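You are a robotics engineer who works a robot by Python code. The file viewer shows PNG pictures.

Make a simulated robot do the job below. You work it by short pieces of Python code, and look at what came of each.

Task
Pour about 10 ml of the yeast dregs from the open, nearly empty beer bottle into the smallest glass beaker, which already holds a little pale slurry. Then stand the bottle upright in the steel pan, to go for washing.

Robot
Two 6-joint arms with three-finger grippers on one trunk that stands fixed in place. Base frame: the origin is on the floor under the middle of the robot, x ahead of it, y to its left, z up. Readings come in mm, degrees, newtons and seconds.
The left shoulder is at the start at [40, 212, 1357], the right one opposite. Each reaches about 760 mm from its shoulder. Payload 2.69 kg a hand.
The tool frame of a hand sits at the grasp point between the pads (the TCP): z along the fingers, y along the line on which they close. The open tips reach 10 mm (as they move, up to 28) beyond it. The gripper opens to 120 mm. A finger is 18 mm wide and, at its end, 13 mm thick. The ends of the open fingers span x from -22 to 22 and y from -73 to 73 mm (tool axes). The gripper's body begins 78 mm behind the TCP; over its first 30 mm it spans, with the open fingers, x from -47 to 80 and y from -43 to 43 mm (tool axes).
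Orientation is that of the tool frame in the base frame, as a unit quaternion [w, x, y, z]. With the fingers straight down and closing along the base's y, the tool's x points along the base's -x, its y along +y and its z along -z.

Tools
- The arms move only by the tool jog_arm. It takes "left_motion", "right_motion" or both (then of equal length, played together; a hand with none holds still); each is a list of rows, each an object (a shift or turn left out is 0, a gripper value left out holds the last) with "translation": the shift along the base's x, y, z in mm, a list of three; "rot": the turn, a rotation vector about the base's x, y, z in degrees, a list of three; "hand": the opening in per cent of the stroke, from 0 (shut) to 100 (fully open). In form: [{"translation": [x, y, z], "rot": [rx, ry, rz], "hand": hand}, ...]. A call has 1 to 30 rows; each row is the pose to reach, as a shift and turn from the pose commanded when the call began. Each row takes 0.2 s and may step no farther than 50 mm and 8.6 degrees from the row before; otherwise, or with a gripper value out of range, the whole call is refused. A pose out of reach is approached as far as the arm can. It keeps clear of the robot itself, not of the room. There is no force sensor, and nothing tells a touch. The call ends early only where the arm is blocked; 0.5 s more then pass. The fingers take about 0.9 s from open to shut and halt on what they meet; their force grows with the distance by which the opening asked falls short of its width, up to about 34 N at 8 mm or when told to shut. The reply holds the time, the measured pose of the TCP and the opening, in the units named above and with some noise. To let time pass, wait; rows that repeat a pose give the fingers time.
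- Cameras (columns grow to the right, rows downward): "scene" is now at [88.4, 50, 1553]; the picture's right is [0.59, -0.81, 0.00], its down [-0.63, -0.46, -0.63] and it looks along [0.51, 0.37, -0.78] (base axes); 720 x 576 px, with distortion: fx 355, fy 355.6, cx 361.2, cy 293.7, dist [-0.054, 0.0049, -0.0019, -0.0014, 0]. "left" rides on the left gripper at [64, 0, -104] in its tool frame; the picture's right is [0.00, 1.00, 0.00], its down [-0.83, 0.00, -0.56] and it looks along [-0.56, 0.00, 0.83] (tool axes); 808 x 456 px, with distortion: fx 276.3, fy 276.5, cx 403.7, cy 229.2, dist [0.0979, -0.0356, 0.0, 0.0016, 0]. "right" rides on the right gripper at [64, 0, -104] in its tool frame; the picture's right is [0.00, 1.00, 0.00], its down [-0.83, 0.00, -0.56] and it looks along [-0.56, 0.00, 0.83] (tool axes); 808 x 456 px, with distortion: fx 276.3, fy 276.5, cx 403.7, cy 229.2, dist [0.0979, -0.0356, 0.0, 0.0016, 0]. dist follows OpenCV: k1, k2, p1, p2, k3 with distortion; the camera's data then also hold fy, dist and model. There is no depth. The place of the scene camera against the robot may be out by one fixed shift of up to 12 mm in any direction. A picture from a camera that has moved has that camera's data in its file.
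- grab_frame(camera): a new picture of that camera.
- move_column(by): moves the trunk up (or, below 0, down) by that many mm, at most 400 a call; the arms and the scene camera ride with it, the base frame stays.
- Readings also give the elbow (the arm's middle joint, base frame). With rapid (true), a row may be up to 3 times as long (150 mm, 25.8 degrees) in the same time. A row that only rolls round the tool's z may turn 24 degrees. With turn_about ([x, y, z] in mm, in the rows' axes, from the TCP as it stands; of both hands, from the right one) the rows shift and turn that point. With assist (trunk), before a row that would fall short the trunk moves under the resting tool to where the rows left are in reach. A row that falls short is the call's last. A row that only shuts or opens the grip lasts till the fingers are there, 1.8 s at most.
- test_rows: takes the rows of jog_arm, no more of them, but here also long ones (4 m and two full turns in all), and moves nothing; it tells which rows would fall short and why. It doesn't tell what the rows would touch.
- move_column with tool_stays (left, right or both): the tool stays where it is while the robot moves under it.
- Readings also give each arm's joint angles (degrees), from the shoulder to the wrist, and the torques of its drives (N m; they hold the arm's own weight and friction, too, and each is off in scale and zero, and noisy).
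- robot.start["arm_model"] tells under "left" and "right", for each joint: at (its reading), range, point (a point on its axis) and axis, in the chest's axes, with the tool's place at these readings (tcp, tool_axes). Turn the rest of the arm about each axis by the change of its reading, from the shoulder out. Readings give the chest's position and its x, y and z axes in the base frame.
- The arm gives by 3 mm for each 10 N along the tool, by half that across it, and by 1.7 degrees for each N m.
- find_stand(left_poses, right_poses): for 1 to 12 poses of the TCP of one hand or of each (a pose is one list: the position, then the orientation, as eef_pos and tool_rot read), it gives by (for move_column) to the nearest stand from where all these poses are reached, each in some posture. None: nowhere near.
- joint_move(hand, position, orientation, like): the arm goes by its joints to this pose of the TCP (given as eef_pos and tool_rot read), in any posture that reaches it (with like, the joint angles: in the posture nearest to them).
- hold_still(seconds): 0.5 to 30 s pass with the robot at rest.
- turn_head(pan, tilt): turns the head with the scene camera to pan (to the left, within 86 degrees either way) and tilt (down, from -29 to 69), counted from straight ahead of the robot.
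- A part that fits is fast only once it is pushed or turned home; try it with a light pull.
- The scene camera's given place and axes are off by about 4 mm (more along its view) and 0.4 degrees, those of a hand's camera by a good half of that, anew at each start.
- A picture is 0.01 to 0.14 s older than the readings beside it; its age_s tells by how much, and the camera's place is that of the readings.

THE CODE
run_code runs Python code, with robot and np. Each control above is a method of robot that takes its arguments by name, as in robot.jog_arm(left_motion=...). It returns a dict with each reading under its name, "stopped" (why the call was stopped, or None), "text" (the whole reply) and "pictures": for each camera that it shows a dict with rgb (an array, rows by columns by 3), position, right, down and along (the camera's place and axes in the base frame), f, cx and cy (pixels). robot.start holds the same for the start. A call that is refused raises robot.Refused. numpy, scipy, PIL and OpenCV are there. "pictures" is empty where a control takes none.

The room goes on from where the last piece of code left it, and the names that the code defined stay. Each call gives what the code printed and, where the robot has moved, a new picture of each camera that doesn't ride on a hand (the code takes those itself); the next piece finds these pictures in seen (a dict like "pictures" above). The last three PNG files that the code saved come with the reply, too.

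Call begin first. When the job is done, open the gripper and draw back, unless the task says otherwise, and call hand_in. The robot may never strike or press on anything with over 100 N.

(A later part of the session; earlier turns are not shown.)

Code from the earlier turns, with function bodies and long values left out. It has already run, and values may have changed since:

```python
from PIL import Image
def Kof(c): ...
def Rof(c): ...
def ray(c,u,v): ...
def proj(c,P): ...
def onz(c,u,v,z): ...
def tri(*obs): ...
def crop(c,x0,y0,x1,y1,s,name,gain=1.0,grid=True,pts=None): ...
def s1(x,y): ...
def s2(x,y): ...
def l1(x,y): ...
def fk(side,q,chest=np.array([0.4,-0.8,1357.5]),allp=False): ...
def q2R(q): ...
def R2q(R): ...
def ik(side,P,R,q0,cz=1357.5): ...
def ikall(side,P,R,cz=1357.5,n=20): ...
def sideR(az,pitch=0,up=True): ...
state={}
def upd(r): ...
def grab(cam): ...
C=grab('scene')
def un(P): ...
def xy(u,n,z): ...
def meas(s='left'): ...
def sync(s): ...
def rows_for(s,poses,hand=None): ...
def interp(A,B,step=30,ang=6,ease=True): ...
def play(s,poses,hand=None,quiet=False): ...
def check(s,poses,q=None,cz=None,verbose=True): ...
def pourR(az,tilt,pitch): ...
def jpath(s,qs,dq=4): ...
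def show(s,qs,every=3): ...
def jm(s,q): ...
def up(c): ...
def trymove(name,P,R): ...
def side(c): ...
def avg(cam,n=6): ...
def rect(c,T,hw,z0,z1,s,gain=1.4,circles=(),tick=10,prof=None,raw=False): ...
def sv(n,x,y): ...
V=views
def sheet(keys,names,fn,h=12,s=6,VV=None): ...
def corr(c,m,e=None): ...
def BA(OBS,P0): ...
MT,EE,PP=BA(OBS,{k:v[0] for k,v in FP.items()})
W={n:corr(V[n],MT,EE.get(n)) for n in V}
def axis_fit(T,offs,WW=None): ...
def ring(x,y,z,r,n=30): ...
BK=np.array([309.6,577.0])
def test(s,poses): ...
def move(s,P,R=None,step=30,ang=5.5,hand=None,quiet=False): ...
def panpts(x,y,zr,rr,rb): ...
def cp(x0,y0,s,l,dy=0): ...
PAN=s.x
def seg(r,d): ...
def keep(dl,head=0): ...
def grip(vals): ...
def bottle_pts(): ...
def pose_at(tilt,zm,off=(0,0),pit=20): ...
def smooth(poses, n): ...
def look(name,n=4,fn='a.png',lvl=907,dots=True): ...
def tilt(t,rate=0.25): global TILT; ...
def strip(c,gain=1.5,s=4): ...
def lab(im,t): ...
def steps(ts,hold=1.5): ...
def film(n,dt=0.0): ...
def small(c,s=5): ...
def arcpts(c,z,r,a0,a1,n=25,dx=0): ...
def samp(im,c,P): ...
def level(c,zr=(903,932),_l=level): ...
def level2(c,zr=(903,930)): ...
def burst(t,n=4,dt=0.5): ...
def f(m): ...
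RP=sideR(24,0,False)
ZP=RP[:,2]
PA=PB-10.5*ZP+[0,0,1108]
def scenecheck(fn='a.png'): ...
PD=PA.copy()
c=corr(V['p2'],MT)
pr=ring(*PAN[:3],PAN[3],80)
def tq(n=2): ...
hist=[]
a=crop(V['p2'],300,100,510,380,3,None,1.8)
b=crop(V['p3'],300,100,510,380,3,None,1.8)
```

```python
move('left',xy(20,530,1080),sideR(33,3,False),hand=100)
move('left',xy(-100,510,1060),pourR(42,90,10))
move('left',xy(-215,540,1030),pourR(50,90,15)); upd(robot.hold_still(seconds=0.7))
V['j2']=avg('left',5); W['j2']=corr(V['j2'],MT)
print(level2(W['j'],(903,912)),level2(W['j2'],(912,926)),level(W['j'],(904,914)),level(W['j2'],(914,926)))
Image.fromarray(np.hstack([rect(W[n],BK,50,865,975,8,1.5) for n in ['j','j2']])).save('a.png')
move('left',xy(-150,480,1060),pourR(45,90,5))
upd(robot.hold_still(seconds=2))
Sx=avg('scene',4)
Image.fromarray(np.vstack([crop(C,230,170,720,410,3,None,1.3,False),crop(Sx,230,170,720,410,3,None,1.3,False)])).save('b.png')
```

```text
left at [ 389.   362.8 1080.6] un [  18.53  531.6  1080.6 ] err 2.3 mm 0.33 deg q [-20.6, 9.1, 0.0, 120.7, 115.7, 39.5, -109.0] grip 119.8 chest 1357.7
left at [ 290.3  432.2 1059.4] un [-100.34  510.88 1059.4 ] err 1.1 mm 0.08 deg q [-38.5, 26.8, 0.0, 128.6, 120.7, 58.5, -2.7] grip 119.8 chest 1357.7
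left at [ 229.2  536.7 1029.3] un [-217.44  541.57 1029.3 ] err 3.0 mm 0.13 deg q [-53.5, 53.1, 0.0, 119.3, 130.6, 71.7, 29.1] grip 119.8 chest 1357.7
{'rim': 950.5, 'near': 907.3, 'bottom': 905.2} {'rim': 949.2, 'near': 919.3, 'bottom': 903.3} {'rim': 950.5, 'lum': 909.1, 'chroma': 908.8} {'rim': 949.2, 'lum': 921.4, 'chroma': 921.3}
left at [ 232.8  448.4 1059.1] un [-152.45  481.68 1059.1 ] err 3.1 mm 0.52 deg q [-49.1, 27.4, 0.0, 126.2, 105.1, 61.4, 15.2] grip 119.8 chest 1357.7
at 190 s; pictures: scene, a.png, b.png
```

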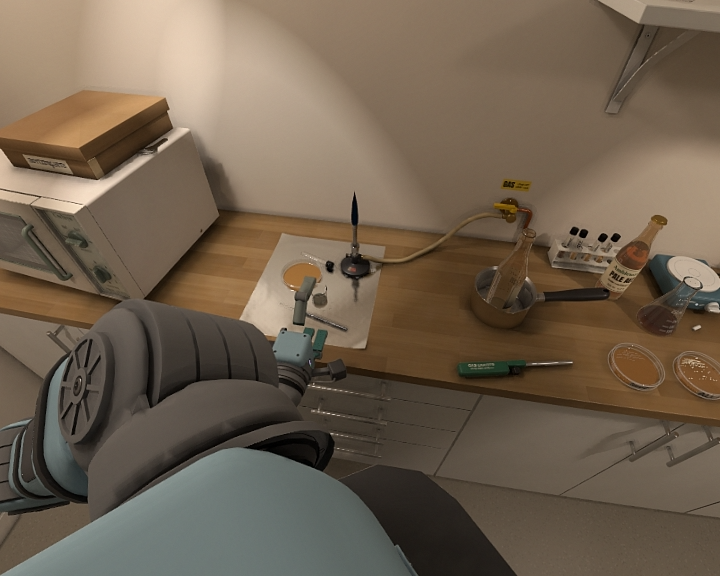

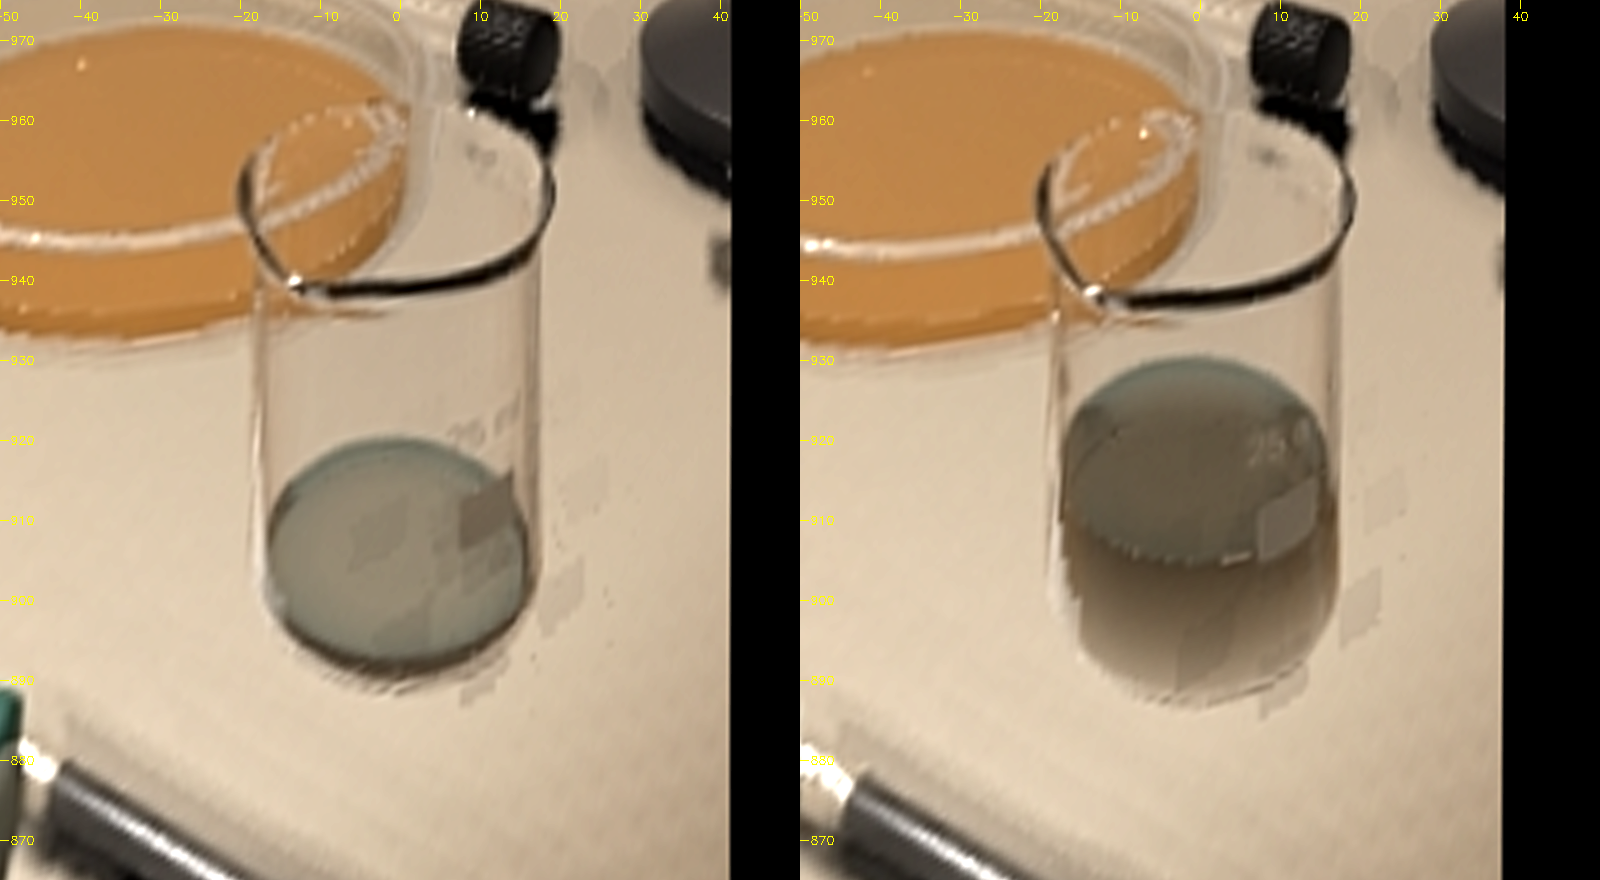

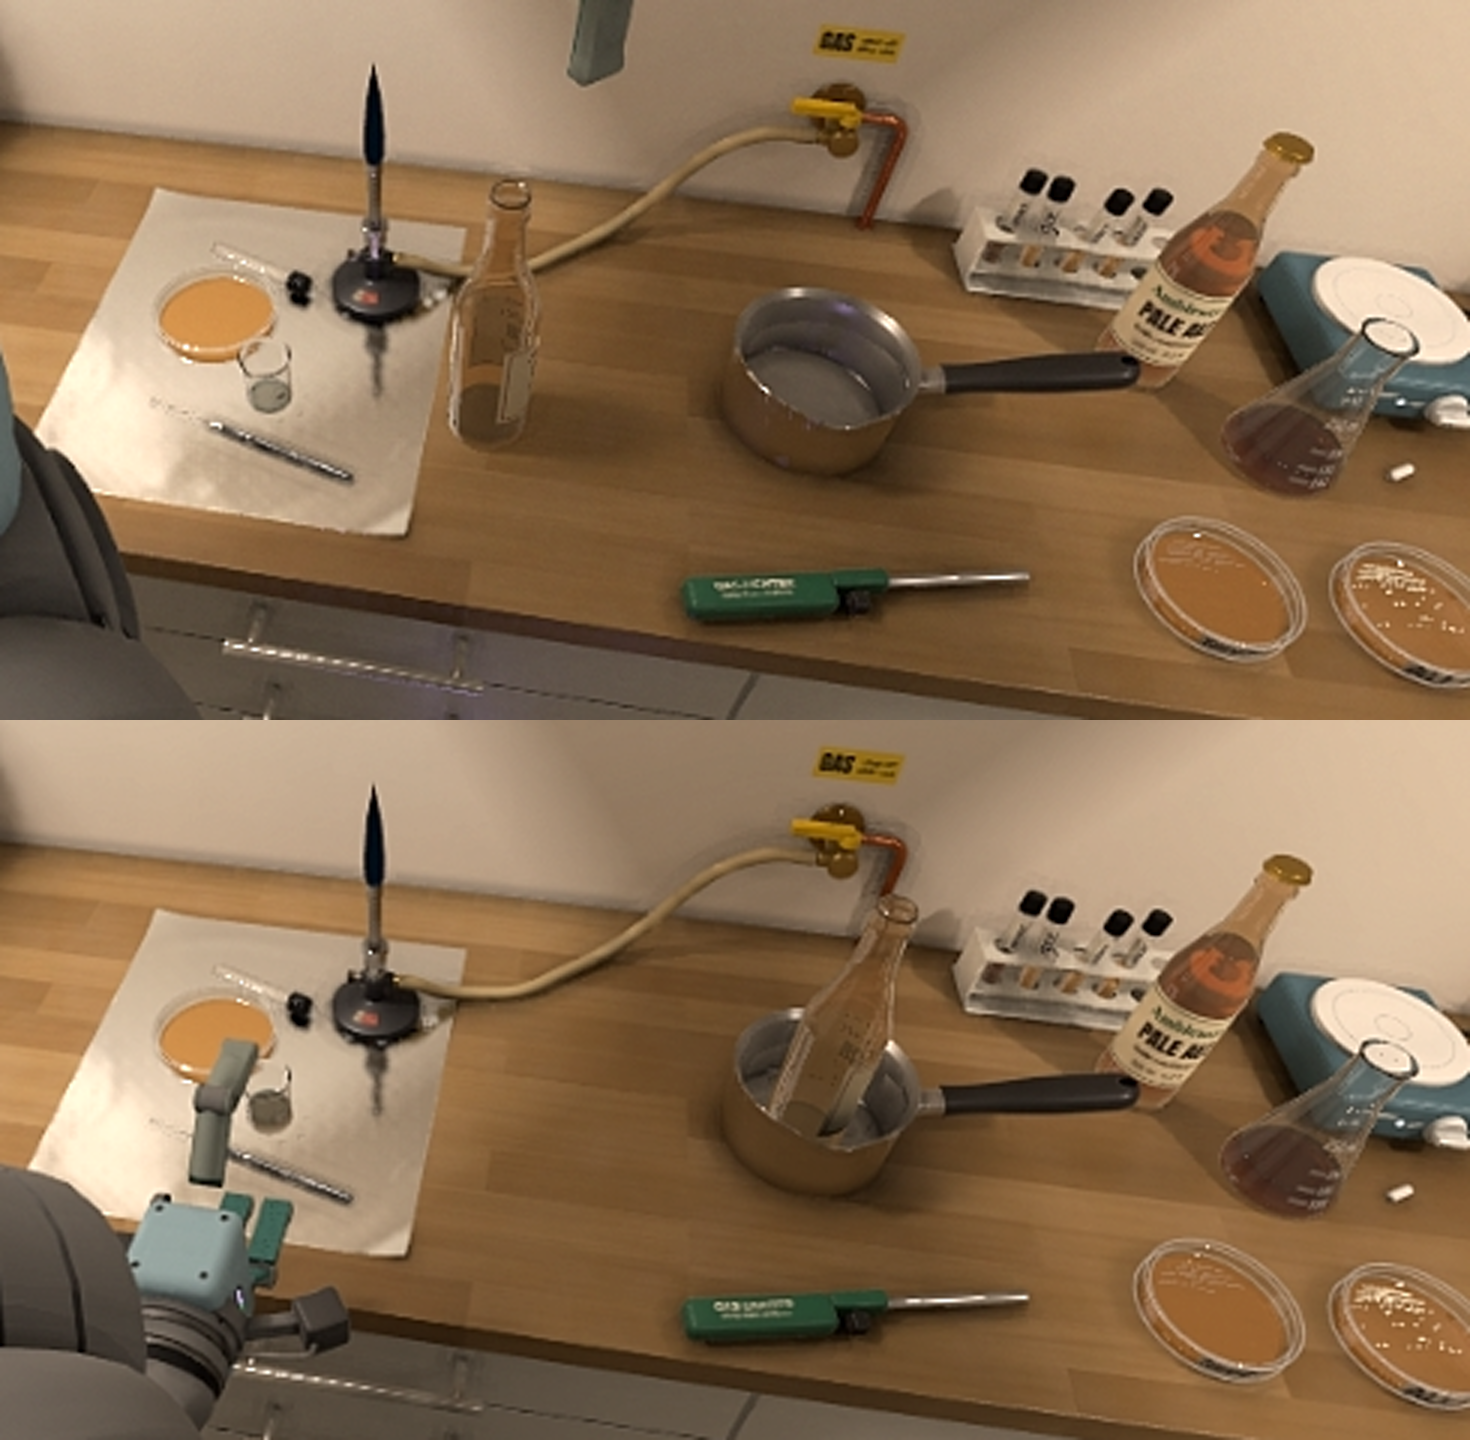

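```python
for P,R in [(xy(-100,430,1085),pourR(35,90,0)),(xy(-90,450,1080),pourR(35,90,0)),(xy(-60,460,1080),pourR(32,90,0))]:
    try:
        move('left',P,R); break
    except RuntimeError as e: print(e)
upd(robot.hold_still(seconds=2))
```

```text
left at [ 233.4  375.1 1084.4] un [-100.2   430.27 1084.4 ] err 0.7 mm 0.54 deg q [-52.9, 13.2, 0.0, 130.3, 84.6, 45.7, 18.9] grip 119.8 chest 1357.7
at 193 s; pictures: scene
```

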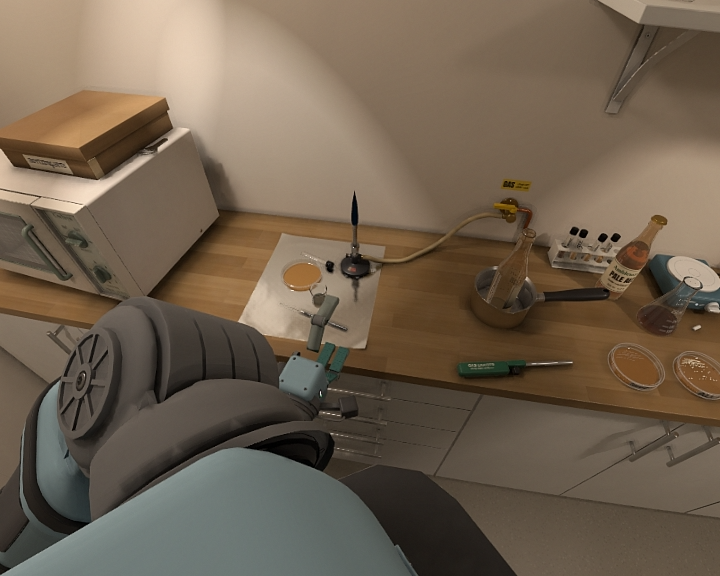

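Request:
hand_in()

```text
Handed in.
```

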